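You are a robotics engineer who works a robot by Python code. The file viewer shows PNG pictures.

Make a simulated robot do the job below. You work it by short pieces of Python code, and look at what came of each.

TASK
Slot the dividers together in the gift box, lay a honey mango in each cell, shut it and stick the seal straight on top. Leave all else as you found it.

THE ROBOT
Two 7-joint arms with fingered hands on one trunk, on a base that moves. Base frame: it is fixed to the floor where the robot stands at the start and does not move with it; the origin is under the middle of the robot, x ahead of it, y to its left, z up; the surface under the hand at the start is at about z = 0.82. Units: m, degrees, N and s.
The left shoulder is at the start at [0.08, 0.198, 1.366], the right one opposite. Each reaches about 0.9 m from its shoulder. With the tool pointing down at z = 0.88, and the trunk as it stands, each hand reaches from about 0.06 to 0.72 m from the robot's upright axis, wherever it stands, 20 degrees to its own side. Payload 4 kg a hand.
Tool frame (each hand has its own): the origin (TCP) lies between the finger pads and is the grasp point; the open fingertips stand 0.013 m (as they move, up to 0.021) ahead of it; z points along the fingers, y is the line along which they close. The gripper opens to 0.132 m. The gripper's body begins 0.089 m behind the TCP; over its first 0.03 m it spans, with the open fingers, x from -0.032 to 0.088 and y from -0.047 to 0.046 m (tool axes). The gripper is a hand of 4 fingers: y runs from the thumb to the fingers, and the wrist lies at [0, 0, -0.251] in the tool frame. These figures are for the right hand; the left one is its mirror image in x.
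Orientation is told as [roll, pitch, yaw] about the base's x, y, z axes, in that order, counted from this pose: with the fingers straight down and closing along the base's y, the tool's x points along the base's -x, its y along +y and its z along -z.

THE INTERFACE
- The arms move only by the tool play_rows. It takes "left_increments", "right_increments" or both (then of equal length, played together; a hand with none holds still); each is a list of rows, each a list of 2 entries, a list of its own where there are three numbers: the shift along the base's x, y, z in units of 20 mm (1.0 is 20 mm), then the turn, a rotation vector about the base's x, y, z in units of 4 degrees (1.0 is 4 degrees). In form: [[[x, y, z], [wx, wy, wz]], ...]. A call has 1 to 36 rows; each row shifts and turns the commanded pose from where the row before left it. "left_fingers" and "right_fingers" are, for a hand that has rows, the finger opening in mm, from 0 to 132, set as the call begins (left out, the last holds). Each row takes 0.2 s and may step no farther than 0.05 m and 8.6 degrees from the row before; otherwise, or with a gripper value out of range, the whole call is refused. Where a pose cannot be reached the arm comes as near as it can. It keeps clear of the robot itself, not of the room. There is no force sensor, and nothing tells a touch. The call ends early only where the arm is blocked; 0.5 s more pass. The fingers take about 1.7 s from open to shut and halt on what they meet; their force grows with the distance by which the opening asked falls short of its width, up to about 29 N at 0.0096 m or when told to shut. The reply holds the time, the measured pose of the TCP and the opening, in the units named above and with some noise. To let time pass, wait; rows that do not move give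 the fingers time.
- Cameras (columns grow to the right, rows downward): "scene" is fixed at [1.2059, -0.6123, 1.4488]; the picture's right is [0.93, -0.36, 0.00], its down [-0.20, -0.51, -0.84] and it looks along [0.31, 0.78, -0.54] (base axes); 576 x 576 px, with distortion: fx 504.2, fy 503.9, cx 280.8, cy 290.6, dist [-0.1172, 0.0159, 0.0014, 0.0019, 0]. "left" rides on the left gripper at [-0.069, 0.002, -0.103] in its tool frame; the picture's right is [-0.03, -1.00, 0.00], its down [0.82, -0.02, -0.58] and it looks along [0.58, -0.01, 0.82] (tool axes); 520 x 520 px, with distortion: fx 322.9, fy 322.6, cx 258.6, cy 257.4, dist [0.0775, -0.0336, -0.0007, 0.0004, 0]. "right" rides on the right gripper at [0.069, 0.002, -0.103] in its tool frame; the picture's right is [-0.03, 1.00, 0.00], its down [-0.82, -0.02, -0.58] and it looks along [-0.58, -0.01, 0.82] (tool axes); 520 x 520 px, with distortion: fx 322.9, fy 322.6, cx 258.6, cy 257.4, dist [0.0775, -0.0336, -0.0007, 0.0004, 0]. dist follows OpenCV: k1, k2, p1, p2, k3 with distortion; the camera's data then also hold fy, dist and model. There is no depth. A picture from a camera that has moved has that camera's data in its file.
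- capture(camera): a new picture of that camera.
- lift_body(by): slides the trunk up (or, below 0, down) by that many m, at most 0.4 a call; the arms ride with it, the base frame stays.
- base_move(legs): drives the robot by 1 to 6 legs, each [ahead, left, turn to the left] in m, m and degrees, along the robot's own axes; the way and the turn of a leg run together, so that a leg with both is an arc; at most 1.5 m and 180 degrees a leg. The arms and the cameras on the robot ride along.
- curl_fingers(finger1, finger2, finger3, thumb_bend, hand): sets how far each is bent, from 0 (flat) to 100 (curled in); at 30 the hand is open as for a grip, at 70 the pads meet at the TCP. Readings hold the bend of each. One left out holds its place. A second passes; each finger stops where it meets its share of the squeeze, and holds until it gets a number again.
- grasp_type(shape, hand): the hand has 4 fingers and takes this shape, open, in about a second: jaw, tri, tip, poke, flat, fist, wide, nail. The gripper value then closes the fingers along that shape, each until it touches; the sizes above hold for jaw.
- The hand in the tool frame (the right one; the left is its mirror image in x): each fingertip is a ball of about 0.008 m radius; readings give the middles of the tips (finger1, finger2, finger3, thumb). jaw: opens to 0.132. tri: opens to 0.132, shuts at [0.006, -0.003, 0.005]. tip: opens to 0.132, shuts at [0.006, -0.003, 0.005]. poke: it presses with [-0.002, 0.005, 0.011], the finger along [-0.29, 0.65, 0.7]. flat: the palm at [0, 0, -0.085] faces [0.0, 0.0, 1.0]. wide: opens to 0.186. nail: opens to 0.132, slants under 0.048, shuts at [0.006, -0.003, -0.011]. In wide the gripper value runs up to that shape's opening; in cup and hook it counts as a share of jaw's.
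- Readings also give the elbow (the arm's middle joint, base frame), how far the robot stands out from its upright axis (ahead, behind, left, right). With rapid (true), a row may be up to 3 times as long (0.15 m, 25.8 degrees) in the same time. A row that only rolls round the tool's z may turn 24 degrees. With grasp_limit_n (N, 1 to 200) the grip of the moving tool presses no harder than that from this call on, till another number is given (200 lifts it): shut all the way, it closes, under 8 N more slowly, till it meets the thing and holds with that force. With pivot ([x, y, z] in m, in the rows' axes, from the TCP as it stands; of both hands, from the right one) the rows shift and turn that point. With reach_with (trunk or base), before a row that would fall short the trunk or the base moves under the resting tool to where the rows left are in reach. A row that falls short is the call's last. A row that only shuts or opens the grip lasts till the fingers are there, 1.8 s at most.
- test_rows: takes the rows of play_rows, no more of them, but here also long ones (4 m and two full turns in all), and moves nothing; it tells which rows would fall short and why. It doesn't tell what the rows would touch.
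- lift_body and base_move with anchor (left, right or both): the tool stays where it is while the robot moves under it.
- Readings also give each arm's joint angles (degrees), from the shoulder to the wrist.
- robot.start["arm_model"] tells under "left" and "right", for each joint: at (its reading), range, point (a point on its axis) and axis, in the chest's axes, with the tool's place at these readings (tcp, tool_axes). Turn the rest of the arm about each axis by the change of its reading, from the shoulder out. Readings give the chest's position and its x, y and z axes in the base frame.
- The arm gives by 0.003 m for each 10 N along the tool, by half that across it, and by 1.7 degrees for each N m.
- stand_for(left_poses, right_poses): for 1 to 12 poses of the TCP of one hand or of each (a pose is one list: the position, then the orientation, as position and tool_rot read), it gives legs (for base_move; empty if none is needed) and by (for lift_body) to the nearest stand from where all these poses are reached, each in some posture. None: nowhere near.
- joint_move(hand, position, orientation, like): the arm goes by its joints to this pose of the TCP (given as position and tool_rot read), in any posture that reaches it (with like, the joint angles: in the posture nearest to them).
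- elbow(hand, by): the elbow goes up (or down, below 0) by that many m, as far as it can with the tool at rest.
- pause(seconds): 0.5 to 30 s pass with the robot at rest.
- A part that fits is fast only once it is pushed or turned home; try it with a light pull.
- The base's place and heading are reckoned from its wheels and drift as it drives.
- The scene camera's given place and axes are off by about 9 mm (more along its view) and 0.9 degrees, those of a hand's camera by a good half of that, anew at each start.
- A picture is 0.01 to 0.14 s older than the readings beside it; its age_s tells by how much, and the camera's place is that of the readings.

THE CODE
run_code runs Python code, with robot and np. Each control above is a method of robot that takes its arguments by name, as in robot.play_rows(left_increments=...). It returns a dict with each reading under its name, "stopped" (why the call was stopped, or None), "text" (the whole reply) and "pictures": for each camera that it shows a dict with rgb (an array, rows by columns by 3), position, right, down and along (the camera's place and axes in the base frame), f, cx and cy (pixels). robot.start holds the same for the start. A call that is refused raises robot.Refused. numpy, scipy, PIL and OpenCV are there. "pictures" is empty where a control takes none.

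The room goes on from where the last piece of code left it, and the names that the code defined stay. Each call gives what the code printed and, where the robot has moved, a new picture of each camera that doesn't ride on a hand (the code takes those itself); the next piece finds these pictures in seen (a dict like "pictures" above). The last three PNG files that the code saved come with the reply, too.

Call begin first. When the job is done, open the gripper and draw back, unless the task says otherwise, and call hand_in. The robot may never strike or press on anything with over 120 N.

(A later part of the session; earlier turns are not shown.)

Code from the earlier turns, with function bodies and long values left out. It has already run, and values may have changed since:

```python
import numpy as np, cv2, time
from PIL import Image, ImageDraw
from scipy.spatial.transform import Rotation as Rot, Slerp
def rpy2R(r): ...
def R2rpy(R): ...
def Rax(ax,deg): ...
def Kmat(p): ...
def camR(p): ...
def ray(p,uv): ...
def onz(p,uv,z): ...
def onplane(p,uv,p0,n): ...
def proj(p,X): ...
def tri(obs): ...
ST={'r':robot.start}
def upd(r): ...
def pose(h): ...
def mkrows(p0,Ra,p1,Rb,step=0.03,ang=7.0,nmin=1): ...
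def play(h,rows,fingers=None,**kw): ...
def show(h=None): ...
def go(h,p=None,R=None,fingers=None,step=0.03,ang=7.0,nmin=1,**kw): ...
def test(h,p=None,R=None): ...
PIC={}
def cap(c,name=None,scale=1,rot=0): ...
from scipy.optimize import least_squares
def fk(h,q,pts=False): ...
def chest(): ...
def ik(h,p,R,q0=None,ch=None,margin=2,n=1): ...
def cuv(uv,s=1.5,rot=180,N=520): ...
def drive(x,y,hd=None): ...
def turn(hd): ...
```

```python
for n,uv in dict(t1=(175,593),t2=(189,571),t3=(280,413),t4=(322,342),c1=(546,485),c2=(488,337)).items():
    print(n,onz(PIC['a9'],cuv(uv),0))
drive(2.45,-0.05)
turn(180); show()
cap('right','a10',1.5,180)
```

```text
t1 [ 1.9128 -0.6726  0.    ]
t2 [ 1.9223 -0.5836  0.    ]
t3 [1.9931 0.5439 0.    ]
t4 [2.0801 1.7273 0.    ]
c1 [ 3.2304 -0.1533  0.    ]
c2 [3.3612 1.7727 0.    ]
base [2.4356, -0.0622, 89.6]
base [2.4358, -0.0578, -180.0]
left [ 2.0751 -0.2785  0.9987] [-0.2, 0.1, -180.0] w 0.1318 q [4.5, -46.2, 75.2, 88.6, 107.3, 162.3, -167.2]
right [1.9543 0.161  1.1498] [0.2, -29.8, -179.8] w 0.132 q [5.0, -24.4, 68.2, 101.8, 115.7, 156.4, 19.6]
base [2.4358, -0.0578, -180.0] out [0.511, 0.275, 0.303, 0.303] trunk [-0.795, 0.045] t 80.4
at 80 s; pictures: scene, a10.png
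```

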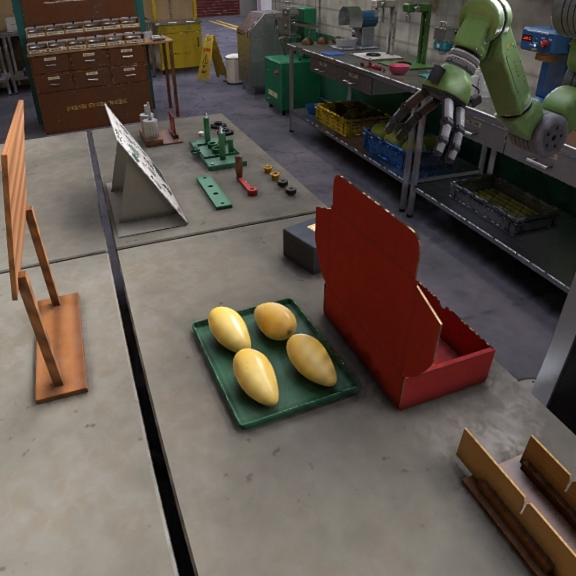

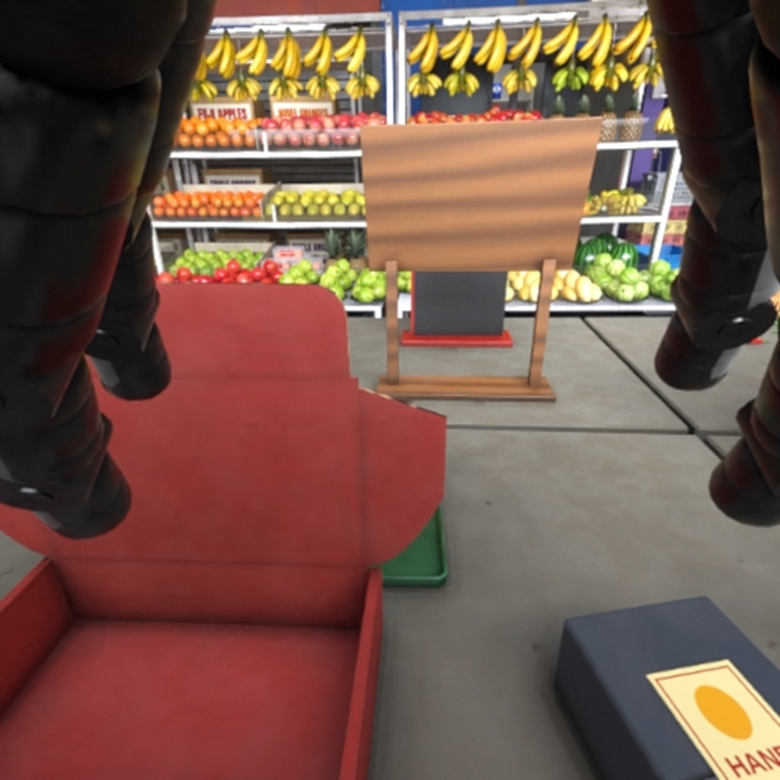

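```python
print(test('right',[1.97,0.05,1.13],[0,0,180]))
go('right',[1.97,0.05,1.13],[0,0,180]); show('right')
cap('right','b1',2,180)
go('right',[1.93,0.33,1.1],[0,0,180]); show('right')
cap('right','b2',2,180)
```

```text
right hand would fall short: row 3, 4 (row 3: joint 3, 6 at its end (1 is at the shoulder); short by 0.028 m and 8.0 degrees; no clear posture reaches the last pose from here; it does with the base -0.071 m ahead and 0.071 to the left; it does with the tool turned by [-11.0, 11.0, 0.0] degrees about the base axes; with reach_with the robot looks for a place from which the rows are in reach)
right fingertips at the last pose, as now bent (base frame): [[1.988, -0.024, 1.125], [1.952, -0.024, 1.125], [1.952, 0.124, 1.125], [1.988, 0.124, 1.125]]
right [1.962  0.105  1.1379] [0.0, -14.6, 179.9] w 0.132 q [-6.0, -30.6, 94.7, 68.8, 103.0, 165.0, 19.8]
right [1.9309 0.3307 1.1013] [0.2, -0.1, -180.0] w 0.132 q [24.5, 1.8, 85.2, 30.2, 109.6, 160.1, -5.1]
at 84 s; pictures: scene, b1.png, b2.png
```

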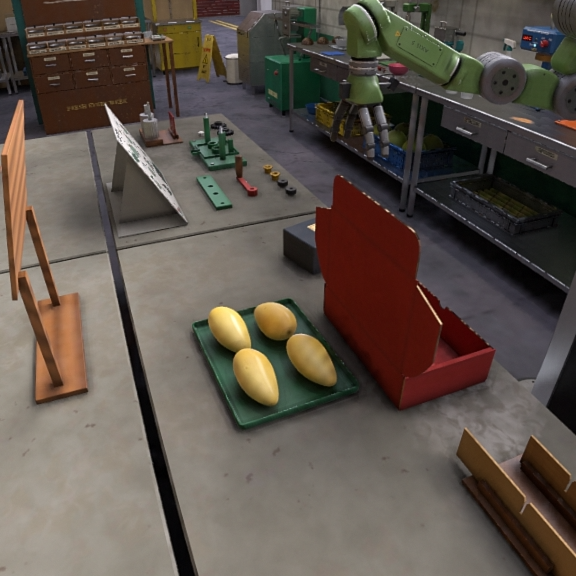

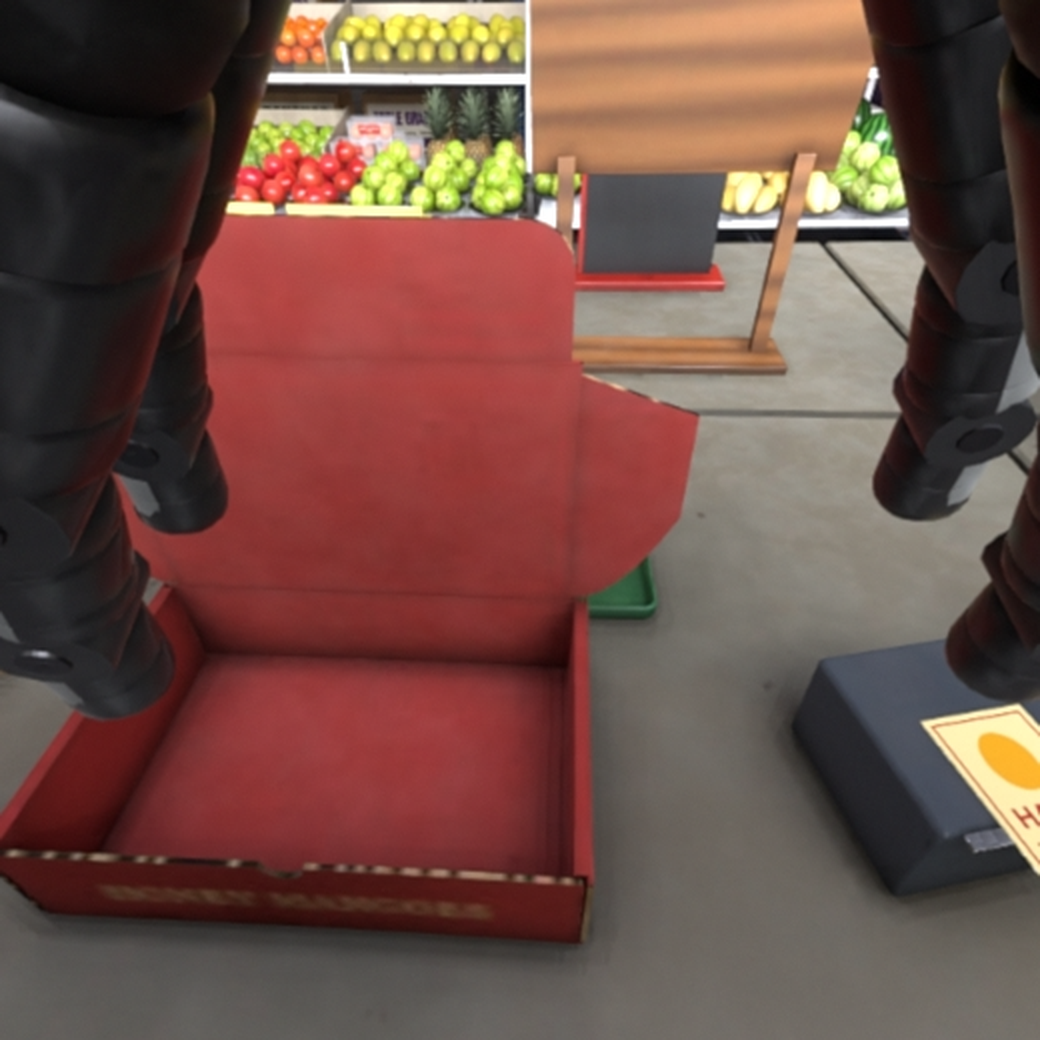

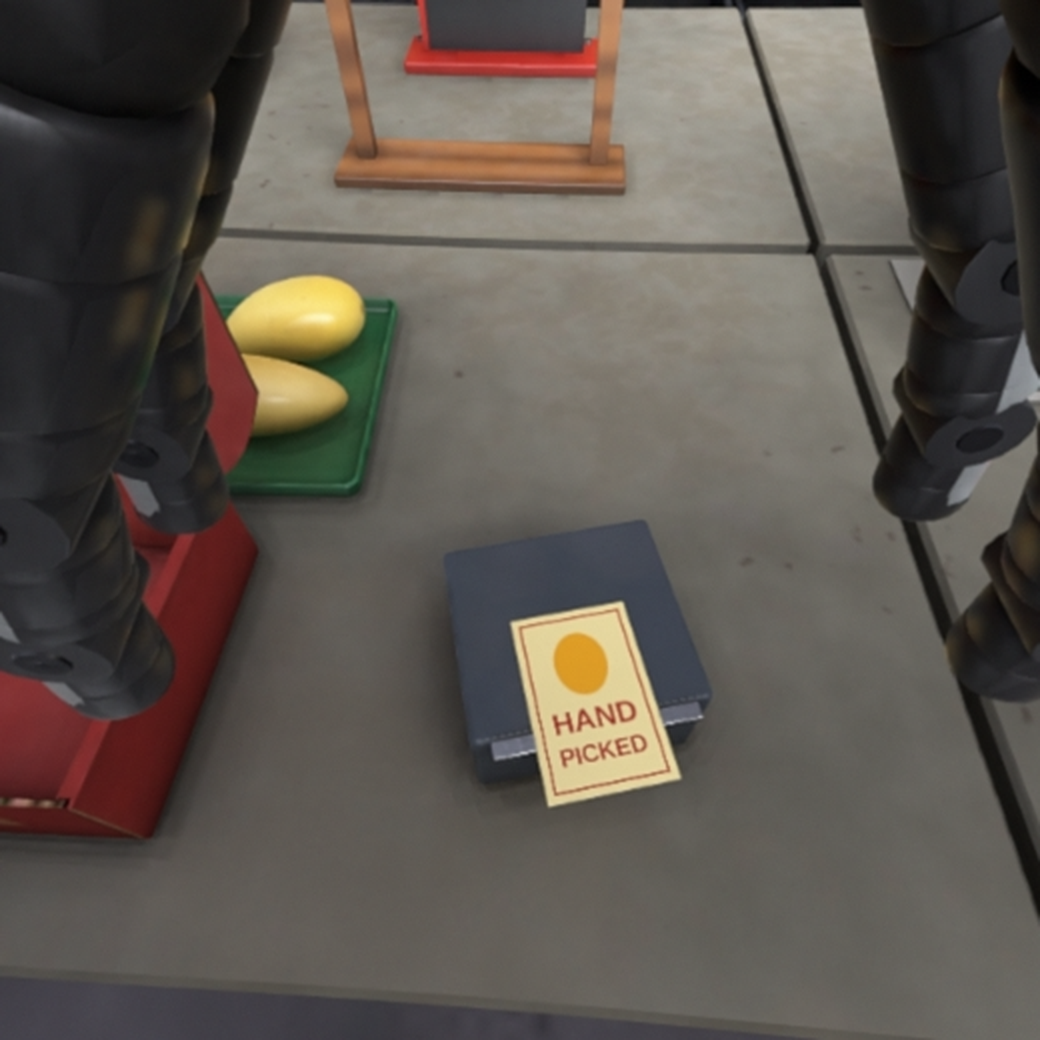

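```python
def gos(h,p=None,R=None,fingers=None,step=0.03,ang=7.0,nmin=1,**kw):
    p0,Ra=pose(h)
    if p is None: p=p0
    if R is None: R=Ra
    elif np.array(R).shape==(3,): R=rpy2R(R)
    rows=mkrows(p0,Ra,p,R,step,ang,nmin)
    t=robot.test_rows(**{h+'_increments':rows[:36]})['text']
    if not t.startswith('every row'):
        raise RuntimeError(t)
    return play(h,rows,fingers,**kw)
gos('left',[2.0,-0.35,1.03],[0,0,-90])
gos('left',[1.98,-0.42,1.05],[0,0,0]); show('left')
cap('left','b3',2,180)
```

```text
Traceback (most recent call last):
  File "code16", line 12, in <module>
    gos('left',[2.0,-0.35,1.03],[0,0,-90])
    ~~~^^^^^^^^^^^^^^^^^^^^^^^^^^^^^^^^^^^
  File "code16", line 10, in gos
    raise RuntimeError(t)
RuntimeError: left hand would fall short: row 3, 4, 5, 6, 7, 8, 9, 10, 11, 12, 13 (row 3: the arm would meet the robot's body; short by 0.004 m and 3.0 degrees; another posture of the arm reaches the last pose; with reach_with the robot looks for a place from which the rows are in reach)
left fingertips at the last pose, as now bent (base frame): [[2.074, -0.369, 1.025], [2.074, -0.333, 1.025], [1.926, -0.333, 1.025], [1.926, -0.369, 1.025]]
at 84 s; pictures: scene
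```

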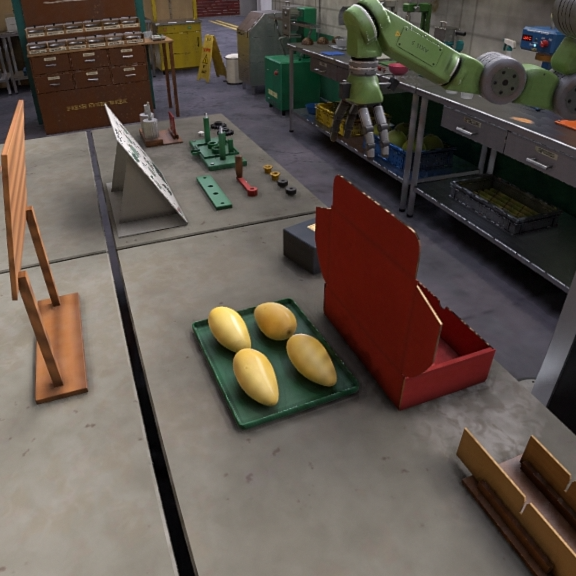

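```python
gos('left',[1.92,-0.42,1.06],[0,0,180])
gos('left',None,[0,0,-90])
gos('left',None,[0,0,0]); show('left')
cap('left','b3',2,180)
```

```text
Traceback (most recent call last):
  File "code17", line 2, in <module>
    gos('left',[1.92,-0.42,1.06],[0,0,180])
    ~~~^^^^^^^^^^^^^^^^^^^^^^^^^^^^^^^^^^^^
  File "code16", line 10, in gos
    raise RuntimeError(t)
RuntimeError: left hand would fall short: row 1, 2, 3, 4, 5, 6, 7, 8 (row 1: the arm would meet the robot's body; short by 0.008 m and 0.0 degrees; another posture of the arm reaches the last pose; with reach_with the robot looks for a place from which the rows are in reach)
left fingertips at the last pose, as now bent (base frame): [[1.902, -0.495, 1.055], [1.938, -0.495, 1.055], [1.938, -0.347, 1.055], [1.902, -0.347, 1.055]]
at 84 s; pictures: scene
```

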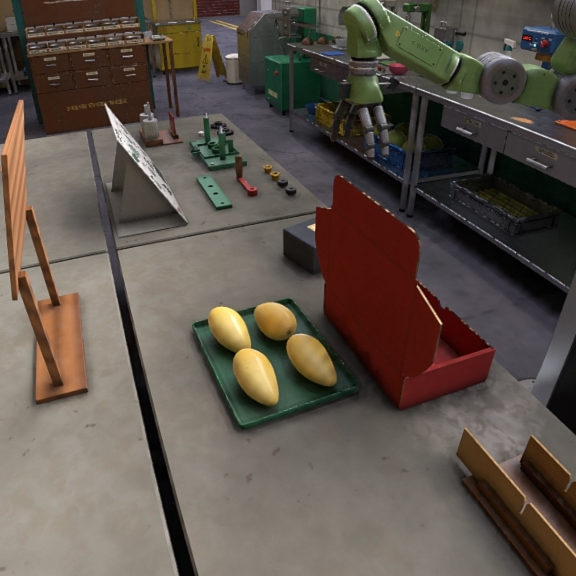

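```python
gos('left',[1.95,-0.28,1.02],[0,0,180])
gos('left',[1.92,-0.42,1.06],[0,0,180])
gos('left',None,[0,0,-90])
gos('left',None,[0,0,0]); show('left')
cap('left','b3',2,180)
```

```text
left [ 1.9205 -0.4208  1.0612] [-0.3, -0.3, 0.3] w 0.1318 q [20.7, 1.7, 70.7, 45.9, 104.3, 165.1, -5.9]
at 94 s; pictures: scene, b3.png
```

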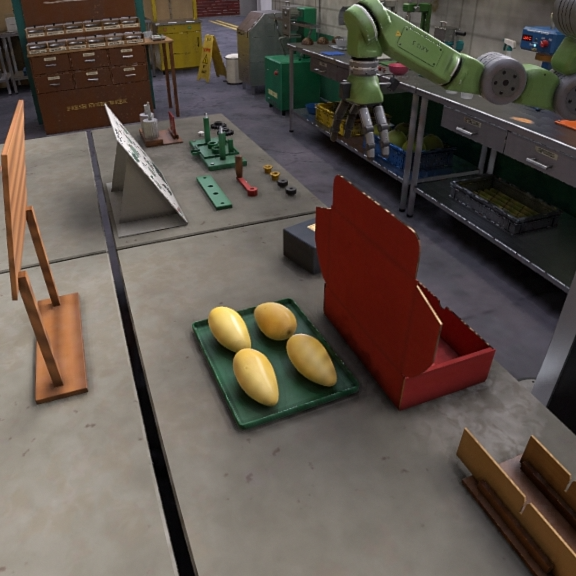

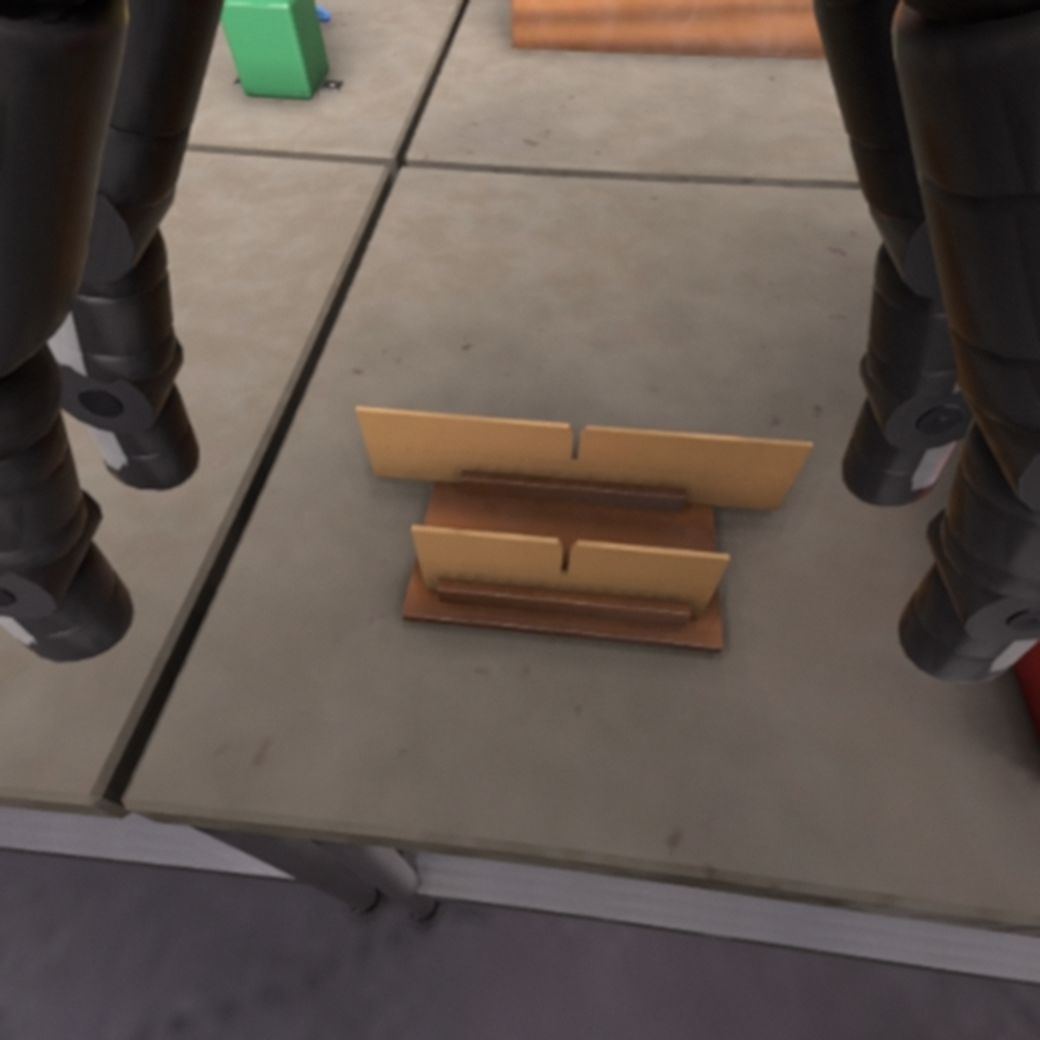

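```python
def c2(uv): return cuv(uv,2,180)
b1,b2,b3=PIC['b1'],PIC['b2'],PIC['b3']
print('box FR bottom',tri([(b1,c2((585,941))),(b2,c2((150,838)))]))
print('box FR top',tri([(b1,c2((594,878))),(b2,c2((75,805)))]))
print('ear tip',tri([(b1,c2((698,414))),(PIC['a10'],cuv((446,416)))]))
print('seal BL',tri([(b1,c2((922,721))),(b2,c2((511,622)))]))
print('seal BR',tri([(b1,c2((1018,704))),(b2,c2((623,602)))]))
print('block BL',tri([(b1,c2((820,660))),(b2,c2((445,554)))]))
print('tray NR',tri([(b1,c2((655,612))),(b2,c2((358,490)))]))
print('easel',tri([(b1,c2((786,373))),(b2,c2((625,193)))]))
for n,uv in dict(FL=(42,911),FR=(585,941),inBL=(205,653),inBR=(567,668)).items(): print(n,onz(b1,c2(uv),0.82))
for n,uv in dict(e1=(0,968),e2=(900,1035)).items(): print(n,onz(b2,c2(uv),0.82))
for n,uv in dict(e1=(125,803),e2=(1030,920),r1=(404,619),r2=(722,651),x=(400,165)).items(): print(n,onz(b3,c2(uv),0.82))
for n,uv in dict(l1=(356,407),l2=(812,443),s1=(412,526),s2=(729,555)).items(): print(n,onz(b3,c2(uv),0.885))
```

```text
box FR bottom (array([1.9289, 0.1361, 0.8272]), [0.001, 0.001])
box FR top (array([1.9277, 0.1368, 0.8992]), [0.0004, 0.0004])
ear tip (array([1.7555, 0.2028, 1.0423]), [0.0, 0.0])
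seal BL (array([1.8491, 0.3262, 0.9008]), [0.0016, 0.0016])
seal BR (array([1.8377, 0.3858, 0.8986]), [0.0016, 0.0016])
block BL (array([1.8037, 0.2896, 0.8968]), [0.0017, 0.0017])
tray NR (array([1.7044, 0.2156, 0.8322]), [0.0016, 0.0016])
easel (array([1.2997, 0.4569, 0.8296]), [0.0021, 0.0021])
FL [ 1.9011 -0.1611  0.82  ]
FR [1.9277 0.1369 0.82  ]
inBL [ 1.7246 -0.1356  0.82  ]
inBR [1.7499 0.142  0.82  ]
e1 [1.9803 0.0792 0.82  ]
e2 [2.0166 0.4988 0.82  ]
e1 [ 1.9205 -0.617   0.82  ]
e2 [ 1.9551 -0.197   0.82  ]
r1 [ 1.8186 -0.4952  0.82  ]
r2 [ 1.8331 -0.3117  0.82  ]
x [ 1.2995 -0.5679  0.82  ]
l1 [ 1.7106 -0.5287  0.885 ]
l2 [ 1.7329 -0.263   0.885 ]
s1 [ 1.7966 -0.484   0.885 ]
s2 [ 1.81   -0.3206  0.885 ]
at 94 s; pictures: none, as the robot has not moved
```

```python
L0={'position': np.array([0.6644, 0.2208, 1.0747]), 'right': np.array([ 2.600e-02, -9.997e-01, -8.000e-04]), 'down': np.array([-0.8159, -0.0217,  0.5778]), 'along': np.array([-0.5776, -0.0144, -0.8162]), 'f': 322.9, 'cx': 258.6, 'cy': 257.4, 'fy': 322.6, 'dist': np.array([ 0.0775, -0.0336, -0.0007,  0.0004,  0.    ])}
for z in [0.03,0.15,0.2,0.25,0.3]:
    print(z,[onz(L0,uv,z)[:2] for uv in [(325,195),(325,219),(254,245),(400,245),(265,321),(320,294)]])
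print(onz(L0,(260,159),0.82))
print(robot.stand_for(right_poses=[[1.54,0.15,0.86,0,0,90]])['text'])
```

```text
0.03 [array([ 0.1963, -0.0208]), array([ 0.1028, -0.0348]), array([-0.0167,  0.2216]), array([-0.0029, -0.3341]), array([-0.4322,  0.1637]), array([-0.2605, -0.0661])]
0.15 [array([0.2501, 0.0069]), array([ 0.1673, -0.0054]), array([0.0615, 0.2215]), array([ 0.0737, -0.2704]), array([-0.3063,  0.1702]), array([-0.1543, -0.0331])]
0.2 [array([0.2725, 0.0185]), array([0.1942, 0.0068]), array([0.0941, 0.2215]), array([ 0.1057, -0.2438]), array([-0.2538,  0.173 ]), array([-0.11  , -0.0194])]
0.25 [array([0.2949, 0.0301]), array([0.2211, 0.0191]), array([0.1267, 0.2215]), array([ 0.1376, -0.2173]), array([-0.2013,  0.1757]), array([-0.0658, -0.0057])]
0.3 [array([0.3173, 0.0416]), array([0.248 , 0.0313]), array([0.1593, 0.2214]), array([ 0.1695, -0.1907]), array([-0.1488,  0.1784]), array([-0.0215,  0.0081])]
[0.5795 0.2177 0.82  ]
legs: [[0.15, -0.15, 0.0], [0.0, 0.0, 60.0]]
by: -0.2
at 94 s; pictures: scene
```

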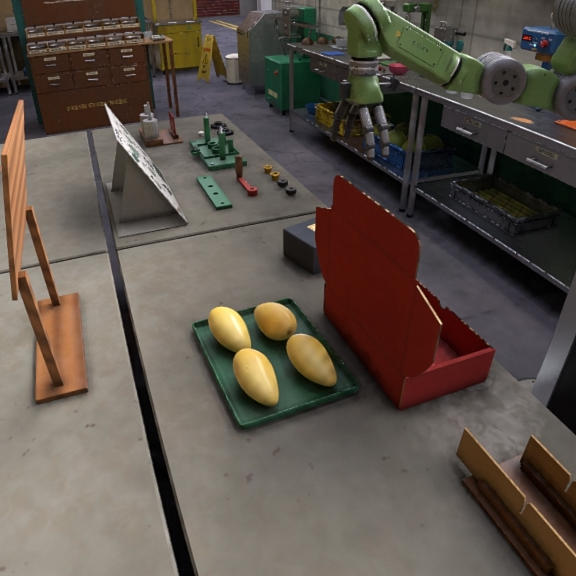

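```python
src4 = r'''
WF={'o':np.array([1.9722,-0.017,0.]),'a':175.1}
def Rwb(): return Rax([0,0,1],WF['a'])      # W -> odometry
def toW(p): return (np.array(p,float)-WF['o'])@Rwb()
def toB(p): return np.array(p,float)@Rwb().T+WF['o']
def pose(h,r=None):
    r=r or ST['r']; return toW(r[h+'_position']), Rwb().T@rpy2R(r[h+'_tool_rot'])
def baseW():
    x,y,a=ST['r']['robot x, y, heading']; p=toW([x,y,0]); return np.array([p[0],p[1],(a-WF['a']+180)%360-180])
def chest():
    r=ST['r']; return toW(r['chest position']),Rwb().T@np.array(r['chest axes']).T
def mkrows(p0,Ra,p1,Rb,step=0.03,ang=7.0,nmin=1):
    dp=Rwb()@(np.array(p1,float)-p0); rv=Rwb()@np.degrees(Rot.from_matrix(Rb@Ra.T).as_rotvec())
    n=int(max(nmin,np.ceil(np.linalg.norm(dp)/step),np.ceil(np.linalg.norm(rv)/ang)))
    return [[list(map(float,dp/n/0.02)),list(map(float,rv/n/4))] for _ in range(n)]
def asR(R,Ra):
    if R is None: return Ra
    return rpy2R(R) if np.array(R).shape==(3,) else np.array(R)
def show(h=None):
    r=ST['r']
    for k in ([h] if h else ['left','right']):
        p,R=pose(k); print(k,p,np.round(R2rpy(R),1),'w',r[k+'_gripper_width'],'q',r[k+'_joint angles'])
    if not h: print('baseW',baseW(),'trunk',r['trunk travel left (down, up)'],'t',r['t'])
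def pathrows(h,wps,step=0.03,ang=7.0,nmin=1):
    p0,Ra=pose(h); rows=[]
    for p,R in wps:
        p=p0 if p is None else np.array(p,float); R=asR(R,Ra)
        rows+=mkrows(p0,Ra,p,R,step,ang,nmin); p0,Ra=p,R
    return rows
def path(h,wps,fingers=None,step=0.03,ang=7.0,nmin=1,check=True,**kw):
    rows=pathrows(h,wps,step,ang,nmin); r=None
    for i in range(0,len(rows),36):
        if check:
            t=robot.test_rows(**{h+'_increments':rows[i:i+36]})['text']
            if not t.startswith('every row'): raise RuntimeError(t)
        r=play(h,rows[i:i+36],fingers,**kw)
        if r.get('stopped'): raise RuntimeError('stopped: '+str(r['stopped']))
    return r
def go(h,p=None,R=None,**kw): return path(h,[(p,R)],**kw)
def tst(h,wps):
    rows=pathrows(h,wps,0.05,8.5)
    return robot.test_rows(**{h+'_increments':rows[:36]})['text'].split('\n')[0]
ZR=[[0,0,0],[0,0,0]]
def grip(h,mm,n=1,**kw): return play(h,[ZR]*n,mm,**kw)
def driveW(x,y,hd=0):
    b=baseW(); d=Rax([0,0,1],-b[2])@np.array([x-b[0],y-b[1],0]); t=(hd-b[2]+180)%360-180
    legs=[]
    if np.linalg.norm(d)>0.003: legs.append([float(d[0]),float(d[1]),0])
    if abs(t)>0.3: legs.append([0,0,float(t)])
    upd(robot.base_move(legs=legs)); print('baseW',baseW())
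CAL={'left':np.zeros(6),'right':np.zeros(6)}
def camW(p,cal=None):
    q=dict(p); c=p['cam']
    o=toW(p['raw_pos']) if 'wf' not in p else (p['raw_pos']-p['wf']['o'])@Rax([0,0,1],p['wf']['a'])
    Rb=Rwb() if 'wf' not in p else Rax([0,0,1],p['wf']['a'])
    R=Rb.T@p['raw_R']
    k=CAL[c] if cal is None else cal
    o=o+R@k[:3]; R=R@Rot.from_rotvec(k[3:]).as_matrix()
    q['position']=o; q['right'],q['down'],q['along']=R.T
    return q
SCN={}
def cap(c,name=None,scale=2,rot=None,save=True):
    p=dict(robot.capture(camera=c)['pictures'][c]); p['cam']=c
    if c!='scene':
        U,_,Vt=np.linalg.svd(camR(p)); p['raw_pos']=np.array(p['position']); p['raw_R']=U@Vt; p['wf']=dict(WF)
        p=camW(p); p['tool']=pose(c); p['tips']=np.array(ST['r'][c+'_fingertips'])
    else: p.update(SCN)
    if rot is None: rot=0 if c=='scene' else 180
    p['rot']=rot
    if name:
        PIC[name]=p
        if save: view(p,name,scale)
    return p
def view(p,name,scale=2,marks=None,box=None,lines=None,gamma=1.0):
    # box and all pixel numbers are in the 2x picture as shown (turned by p['rot'])
    a=p['rgb']
    if gamma!=1: a=(255*(a/255.)**gamma).astype(np.uint8)
    if p['rot']==180: a=a[::-1,::-1]
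    im=Image.fromarray(np.ascontiguousarray(a)); N=im.width
    if box is None: box=(0,0,2*N,2*N); s=scale/2
    else: s=1000/max(box[2]-box[0],box[3]-box[1])
    im=im.transform((int((box[2]-box[0])*s),int((box[3]-box[1])*s)),Image.EXTENT,tuple(np.array(box)/2),Image.BICUBIC)
    d=ImageDraw.Draw(im)
    def m(uv): return ((uv[0]+.5-box[0])*s-.5,(uv[1]+.5-box[1])*s-.5)
    if s>1.3:
        st=20 if box[2]-box[0]<=300 else 50
        for x in range(int(np.ceil(box[0]/st))*st,int(box[2]),st): d.line([m((x,0))[0],0,m((x,0))[0],8],fill='cyan'); d.text((m((x,0))[0]+2,8),str(x),fill='cyan')
        for y in range(int(np.ceil(box[1]/st))*st,int(box[3]),st): d.line([0,m((0,y))[1],8,m((0,y))[1]],fill='cyan'); d.text((10,m((0,y))[1]-5),str(y),fill='cyan')
    if marks is not None:
        for uv in pj(p,marks):
            x,y=m(uv); d.line([x-4,y,x+4,y],fill='lime'); d.line([x,y-4,x,y+4],fill='lime')
    if lines is not None:
        for L in lines:
            L=np.array(L,float); pts=np.concatenate([np.linspace(L[i],L[i+1],8) for i in range(len(L)-1)])
            if ((pts-p['position'])@np.array(p['along'])).min()>0.02: d.line([m(uv) for uv in pj(p,pts)],fill='cyan')
    im.save(name+'.png'); return im
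def raw(p,uv):
    N=p['rgb'].shape[0]; u,v=(np.array(uv,float)+.5)/2-.5
    return (N-1-u,N-1-v) if p['rot']==180 else (u,v)
def pj(p,X):
    N=p['rgb'].shape[0]; uv=proj(p,X)
    if p['rot']==180: uv=N-1-uv
    return (uv+.5)*2-.5
def P_(n): return PIC[n] if isinstance(n,str) else n
def oz(n,uv,z): p=P_(n); return onz(p,raw(p,uv),z)
def op(n,uv,p0,nn): p=P_(n); return onplane(p,raw(p,uv),p0,nn)
def tr(*obs): return tri([(P_(n),raw(P_(n),uv)) for n,uv in obs])
'''
open('/workdir/h4.py','w').write(src4)
exec(src4)
show()
driveW(-0.36,0.10,0); show()
cap('right','c1'); cap('left','c2');
```

```text
left [0.017  0.4067 1.0612] [  -0.3   -0.3 -174.8] w 0.1318 q [20.7, 1.7, 70.7, 45.9, 104.3, 165.1, -5.9]
right [ 0.0725 -0.3408  1.1007] [ 0.  -0.3  5. ] w 0.132 q [24.4, 1.6, 85.3, 30.4, 109.5, 160.1, -5.0]
baseW [-0.4644  0.0007  4.8   ] trunk [-0.795, 0.045] t 94.3
baseW [-0.3592  0.1017  0.2   ]
left [0.1547 0.4643 1.0629] [  -0.2   -0.2 -179.7] w 0.1318 q [20.8, 1.7, 70.5, 46.2, 104.5, 165.1, -6.1]
right [ 0.1461 -0.2858  1.1   ] [ 0.1 -0.1  0.1] w 0.132 q [24.4, 1.8, 85.1, 30.4, 109.5, 160.1, -4.9]
baseW [-0.3592  0.1017  0.2   ] trunk [-0.795, 0.045] t 96.8
at 97 s; pictures: scene, c1.png, c2.png
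```

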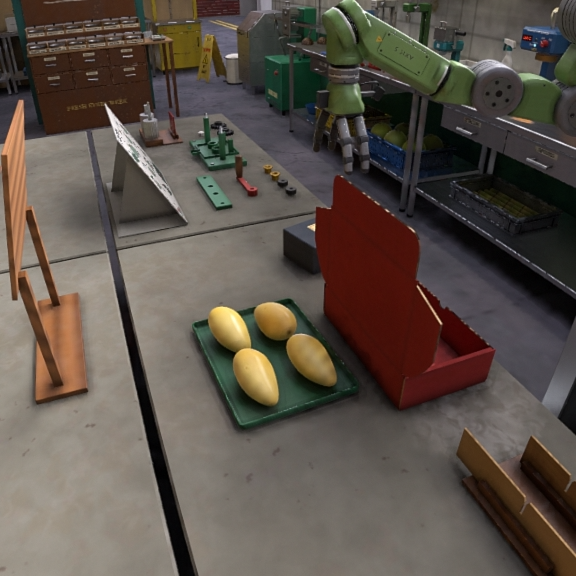

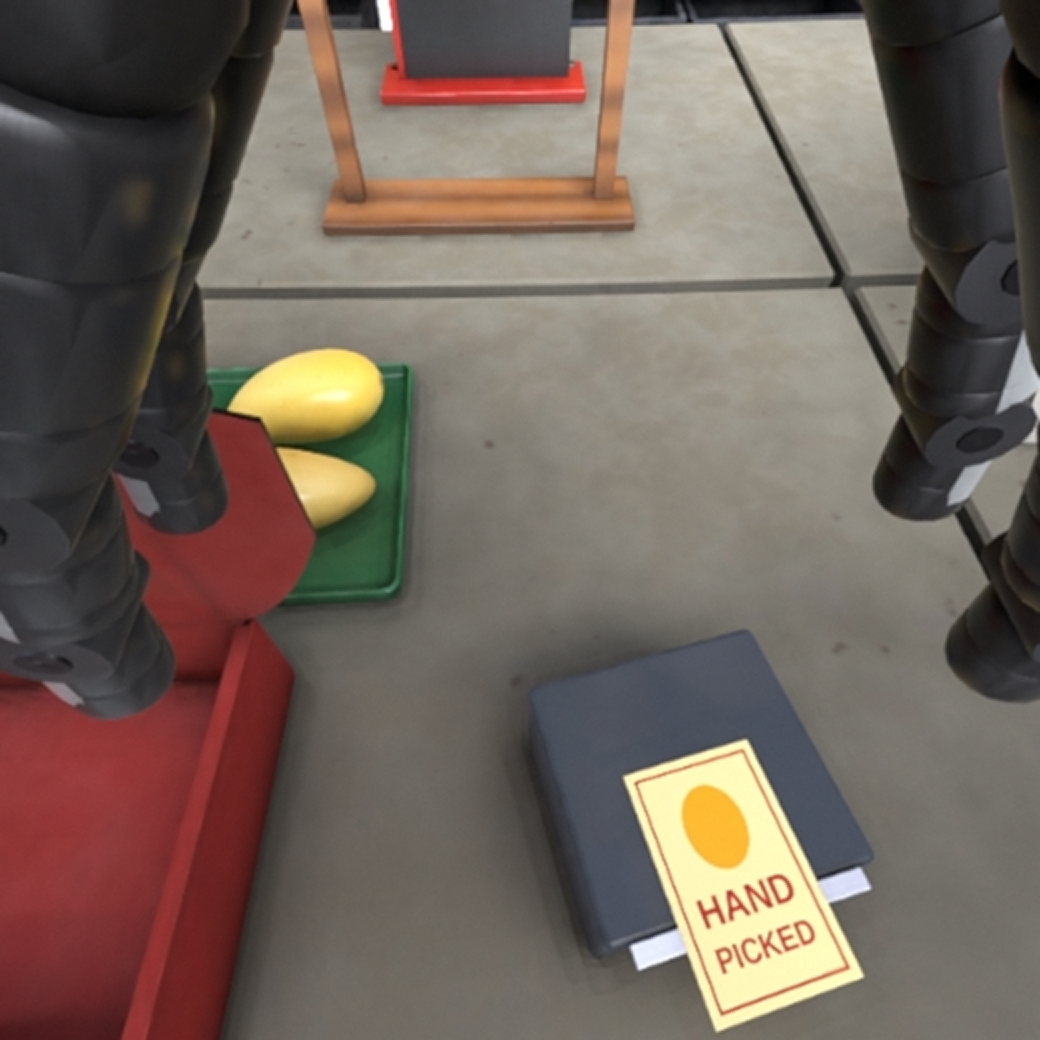

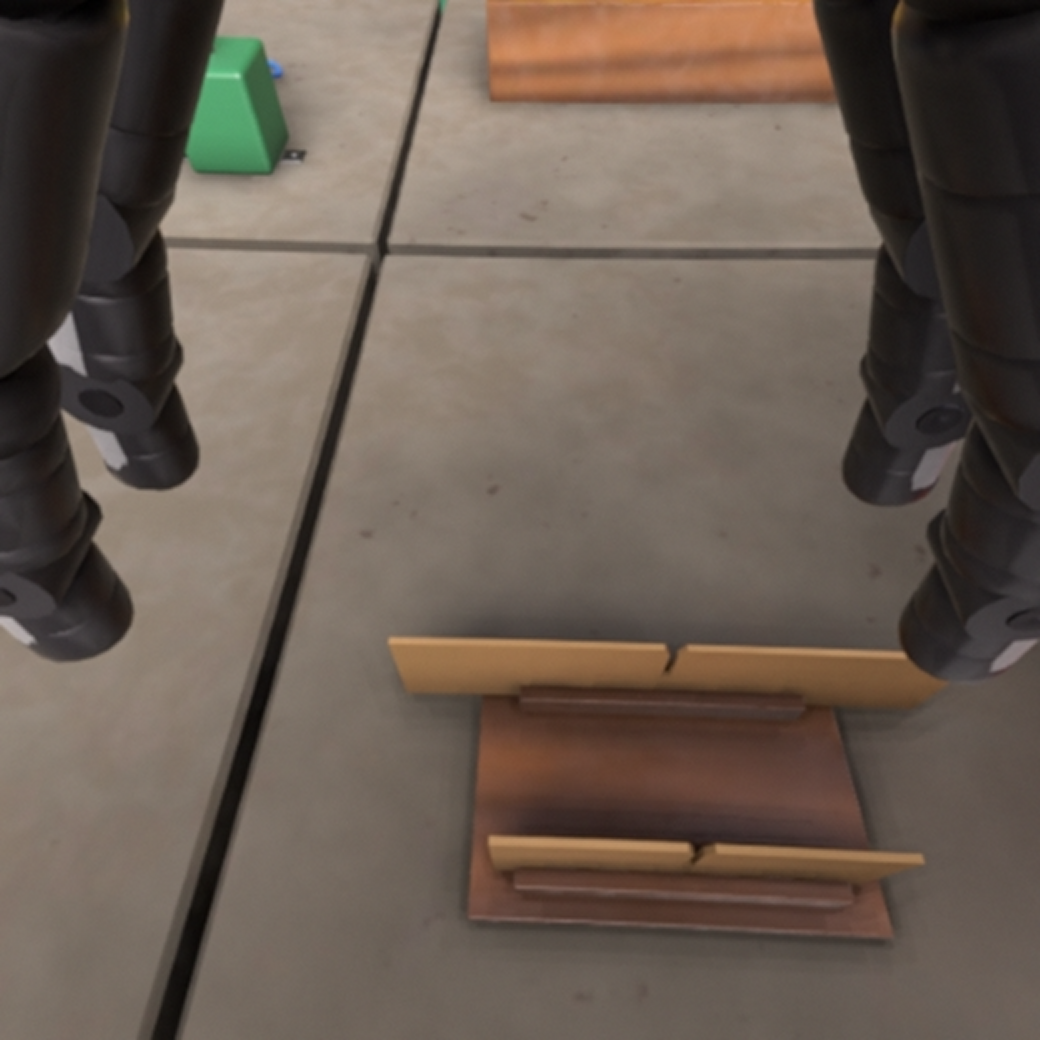

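```python
CO={'right':(np.array([0.069,0.002,-0.103]),np.array([-0.577,-0.015,0.817])),'left':(np.array([-0.069,0.002,-0.103]),np.array([0.577,-0.015,0.817]))}
def lookpose(h,T,d,az,pitch=0):
    # az: compass direction in which the camera looks; pitch>0 looks more level
    R=Rax([0,0,1],az)@Rax([0,1,0],-pitch)@rpy2R([0,0,0 if h=='right' else 180])
    o,a=CO[h]
    return np.array(T)-d*(R@a)-R@o,R
T=oz('c1',(742,880),0.899); print(T)
for i,(az,d,pt) in enumerate([(0,0.24,0),(-70,0.26,0),(-40,0.2,-20),(60,0.25,0),(120,0.22,-10),(20,0.33,10)]):
    p,R=lookpose('right',T,d,az,pt)
    print(i,p,ik('right',p,R)[:2])
    try:
        go('right',p,R); robot.pause(seconds=0.5); upd(robot.pause(seconds=0.5)); cap('right',f'cr{i}',save=False)
    except RuntimeError as e: print(e)
def sheet(names,out,cols=3):
    ims=[PIC[n]['rgb'][::-1,::-1] if PIC[n]['rot']==180 else PIC[n]['rgb'] for n in names if n in PIC]
    while len(ims)%cols: ims.append(ims[0]*0)
    Image.fromarray(np.vstack([np.hstack(ims[i:i+cols]) for i in range(0,len(ims),cols)])).save(out+'.png')
sheet([f'cr{i}' for i in range(6)],'sheet')
```

```text
[ 0.1124 -0.3736  0.899 ]
0 [ 0.0429 -0.372   0.9921] (np.float64(9.80908924952788e-09), np.float64(2.6319196790307157e-05))
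1 [ 0.0865 -0.2968  1.0084] (np.float64(3.16358323105711e-07), np.float64(8.001668324909387e-05))
2 [ 0.0955 -0.3581  0.9716] (np.float64(1.76635563779326e-08), np.float64(4.194338100866022e-05))
3 [ 0.0733 -0.4379  1.0003] (np.float64(1.8332223157910635e-08), np.float64(3.3501259831993056e-05))
4 [ 0.1332 -0.4121  0.9846] (np.float64(2.445868641353615e-08), np.float64(1.5961085272686073e-05))
5 [-0.0281 -0.4216  1.042 ] (np.float64(1.349321632394611e-08), np.float64(2.985096161595864e-05))
at 118 s; pictures: scene, sheet.png
```

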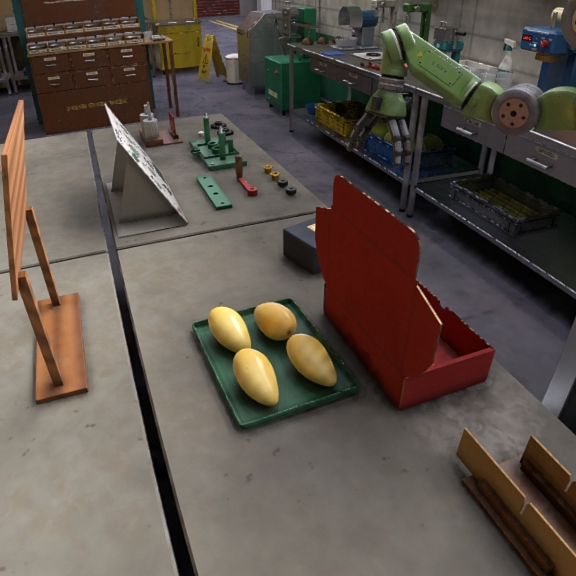

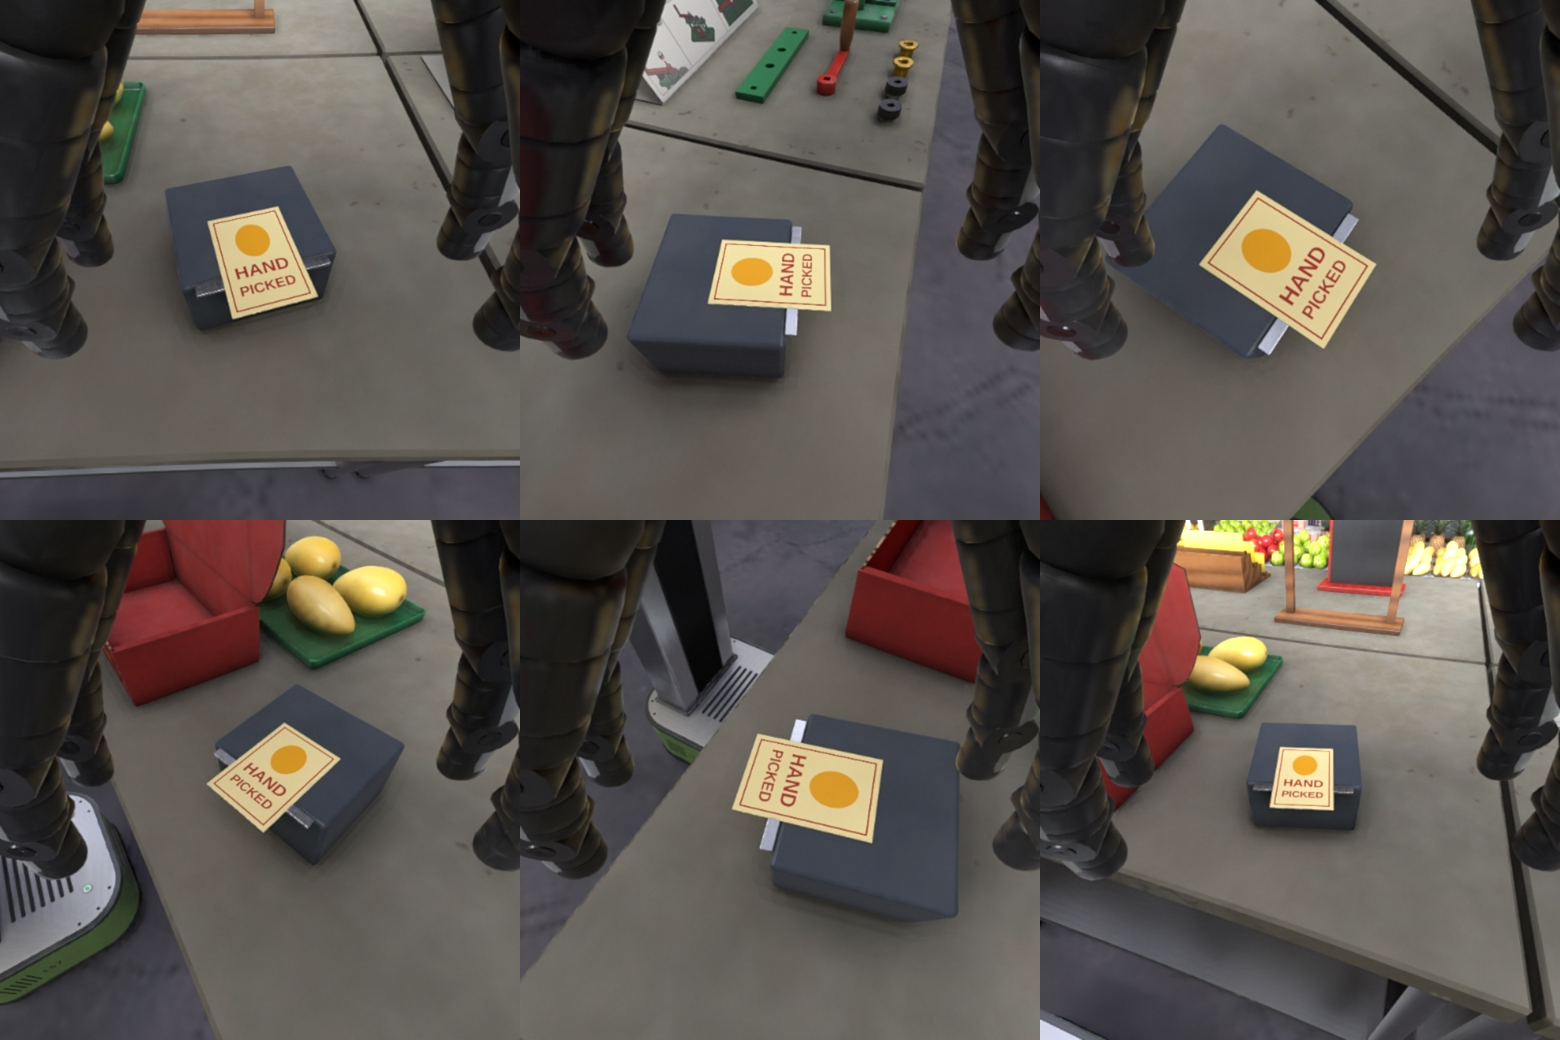

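```python
from scipy.ndimage import map_coordinates
def refine_quad(g,C,w=3.0):
    C=np.array(C,float); ctr=C.mean(0); Ls=[]
    for i in range(4):
        a,b=C[i],C[(i+1)%4]; t=(b-a)/np.linalg.norm(b-a); n=np.array([t[1],-t[0]])
        if n@((a+b)/2-ctr)<0: n=-n
        pts=[]
        for s in np.linspace(0.1,0.9,25):
            q=a+(b-a)*s; k=np.linspace(-1.5,w,19); S=q+np.outer(k,n)
            v=map_coordinates(g,[S[:,1],S[:,0]],order=1); dv=np.clip(-np.diff(v),0,None)**2
            if dv.sum()>0: pts.append(q+n*((k[:-1]+k[1:])/2@dv/dv.sum()))
        vx,vy,x0,y0=cv2.fitLine(np.array(pts,np.float32),cv2.DIST_HUBER,0.3,0.01,0.01).ravel()
        Ls.append(np.cross([x0,y0,1],[x0+vx,y0+vy,1]))
    out=[]
    for i in range(4):
        x=np.cross(Ls[i-1],Ls[i]); out.append(x[:2]/x[2])
    return np.array(out)
def sealquad(p,guess):
    a=p['rgb'].astype(float); m=((a[...,0]>170)&(a[...,0]-a[...,2]>25)).astype(np.uint8)
    m=cv2.morphologyEx(m,cv2.MORPH_CLOSE,np.ones((3,3)))
    cs,_=cv2.findContours(m,cv2.RETR_EXTERNAL,cv2.CHAIN_APPROX_NONE)
    g=proj(p,guess); c=[c for c in cs if cv2.pointPolygonTest(cv2.convexHull(c),tuple(map(float,g.mean(0))),False)>0][0]
    h=cv2.convexHull(c); ap=cv2.approxPolyDP(h,6,True).reshape(-1,2).astype(float)
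    C=np.array([ap[np.argmin(np.linalg.norm(ap-x,axis=1))] for x in g])
    return refine_quad(a[...,0],C)
G=np.array([oz('c1',uv,0.899) for uv in [(623,776),(748,739),(863,976),(717,1031)]])
OBS={'right':[], 'left':[]}
for n in ['c1']+[f'cr{i}' for i in range(6)]:
    q=sealquad(PIC[n],G)
    for j in range(4): OBS['right'].append((n,f'seal{j}',q[j]))
def ba(obs,cams,prior=1.0):
    names=sorted({o[1] for o in obs}); X0=[tri([(PIC[n],uv) for n,k,uv in obs if k==nm])[0] for nm in names]
    def f(x):
        res=[]; K={c:x[6*i:6*i+6] for i,c in enumerate(cams)}; X=x[6*len(cams):].reshape(-1,3); cache={}
        for n,k,uv in obs:
            if n not in cache: cache[n]=camW(PIC[n],K.get(PIC[n]['cam']))
            res+=list(proj(cache[n],X[names.index(k)])[0]-uv)
        for c in cams: res+=list(K[c][:3]/0.004*0.6*prior)+list(K[c][3:]/0.008*0.6*prior)
        return np.array(res)
    x0=np.r_[np.zeros(6*len(cams)),np.ravel(X0)]
    s=least_squares(f,x0,loss='soft_l1',x_scale=0.001)
    cov=np.linalg.inv(s.jac.T@s.jac)*0.6**2
    print('rms before',np.sqrt(np.mean(f(x0)[:2*len(obs)]**2)),'after',np.sqrt(np.mean(s.fun[:2*len(obs)]**2)))
    for i,c in enumerate(cams): print(c,'mm',s.x[6*i:6*i+3]*1000,'deg',np.degrees(s.x[6*i+3:6*i+6]),'sd',np.sqrt(np.diag(cov))[6*i:6*i+6]*1000)
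    return {c:s.x[6*i:6*i+6] for i,c in enumerate(cams)},dict(zip(names,s.x[6*len(cams):].reshape(-1,3))),s.fun[:2*len(obs)].reshape(-1,2)
K,PT,res=ba(OBS['right'],['right']); print(PT); print(np.round(res.reshape(-1,8),1))
T=np.array([0.19,0.41,0.87])
for i,(az,d,pt) in enumerate([(0,0.27,0),(70,0.3,0),(30,0.25,-20),(-60,0.3,0),(-110,0.3,-10),(-20,0.36,15)]):
    p,R=lookpose('left',T,d,az,pt)
    print(i,p,ik('left',p,R)[:2])
    try:
        go('left',p,R); upd(robot.pause(seconds=0.6)); cap('left',f'cl{i}',save=False)
    except RuntimeError as e: print(e)
sheet([f'cl{i}' for i in range(6)],'sheet')
```

```text
rms before 7.009404809932559 after 0.8868879746527358
right mm [5.4639 1.9677 7.192 ] deg [-0.0139  0.6153 -0.5338] sd [0.7896 0.6028 1.3885 3.6791 3.2458 1.7187]
{'seal0': array([ 0.1594, -0.3222,  0.8962]), 'seal1': array([ 0.1754, -0.3803,  0.8963]), 'seal2': array([ 0.0887, -0.4045,  0.896 ]), 'seal3': array([ 0.0726, -0.3465,  0.8957])}
[[-0.2  0.1  0.1 -0.1  0.2  0.2 -0.1  0.3]
 [ 1.9 -0.3  1.7 -0.4  2.2 -0.4  2.  -0.3]
 [ 0.2  0.2  0.3  0.2  0.4  0.1  0.4  0. ]
 [-0.5  0.  -0.9  0.4 -1.4  0.1 -1.2 -0.3]
 [ 0.2  1.8  0.3  2.   0.1  2.4 -0.3  1.9]
 [-0.1 -0.3 -0.  -0.4  0.3 -0.5  0.1 -0.4]
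 [-0.7 -0.8 -0.6 -0.8 -0.9 -0.5 -1.4 -0.5]]
0 [0.1032 0.4079 0.9876] (np.float64(1.5423451847984136e-08), np.float64(2.5721000049121097e-05))
1 [0.1567 0.3113 1.0121] (np.float64(1.618138511963758e-08), np.float64(2.5869365783842217e-05))
2 [0.1596 0.3904 0.9909] (np.float64(1.6100927941175656e-08), np.float64(4.046245558703486e-05))
3 [0.1358 0.4989 1.0121] (np.float64(2.5951283744833293e-08), np.float64(3.185962750826056e-05))
4 [0.2143 0.484  1.028 ] (np.float64(2.314269573895391e-08), np.float64(1.9760392257051792e-05))
5 [0.0164 0.4696 1.0187] (np.float64(4.163681840710181e-07), np.float64(5.960414468812318e-05))
at 138 s; pictures: scene, sheet.png
```

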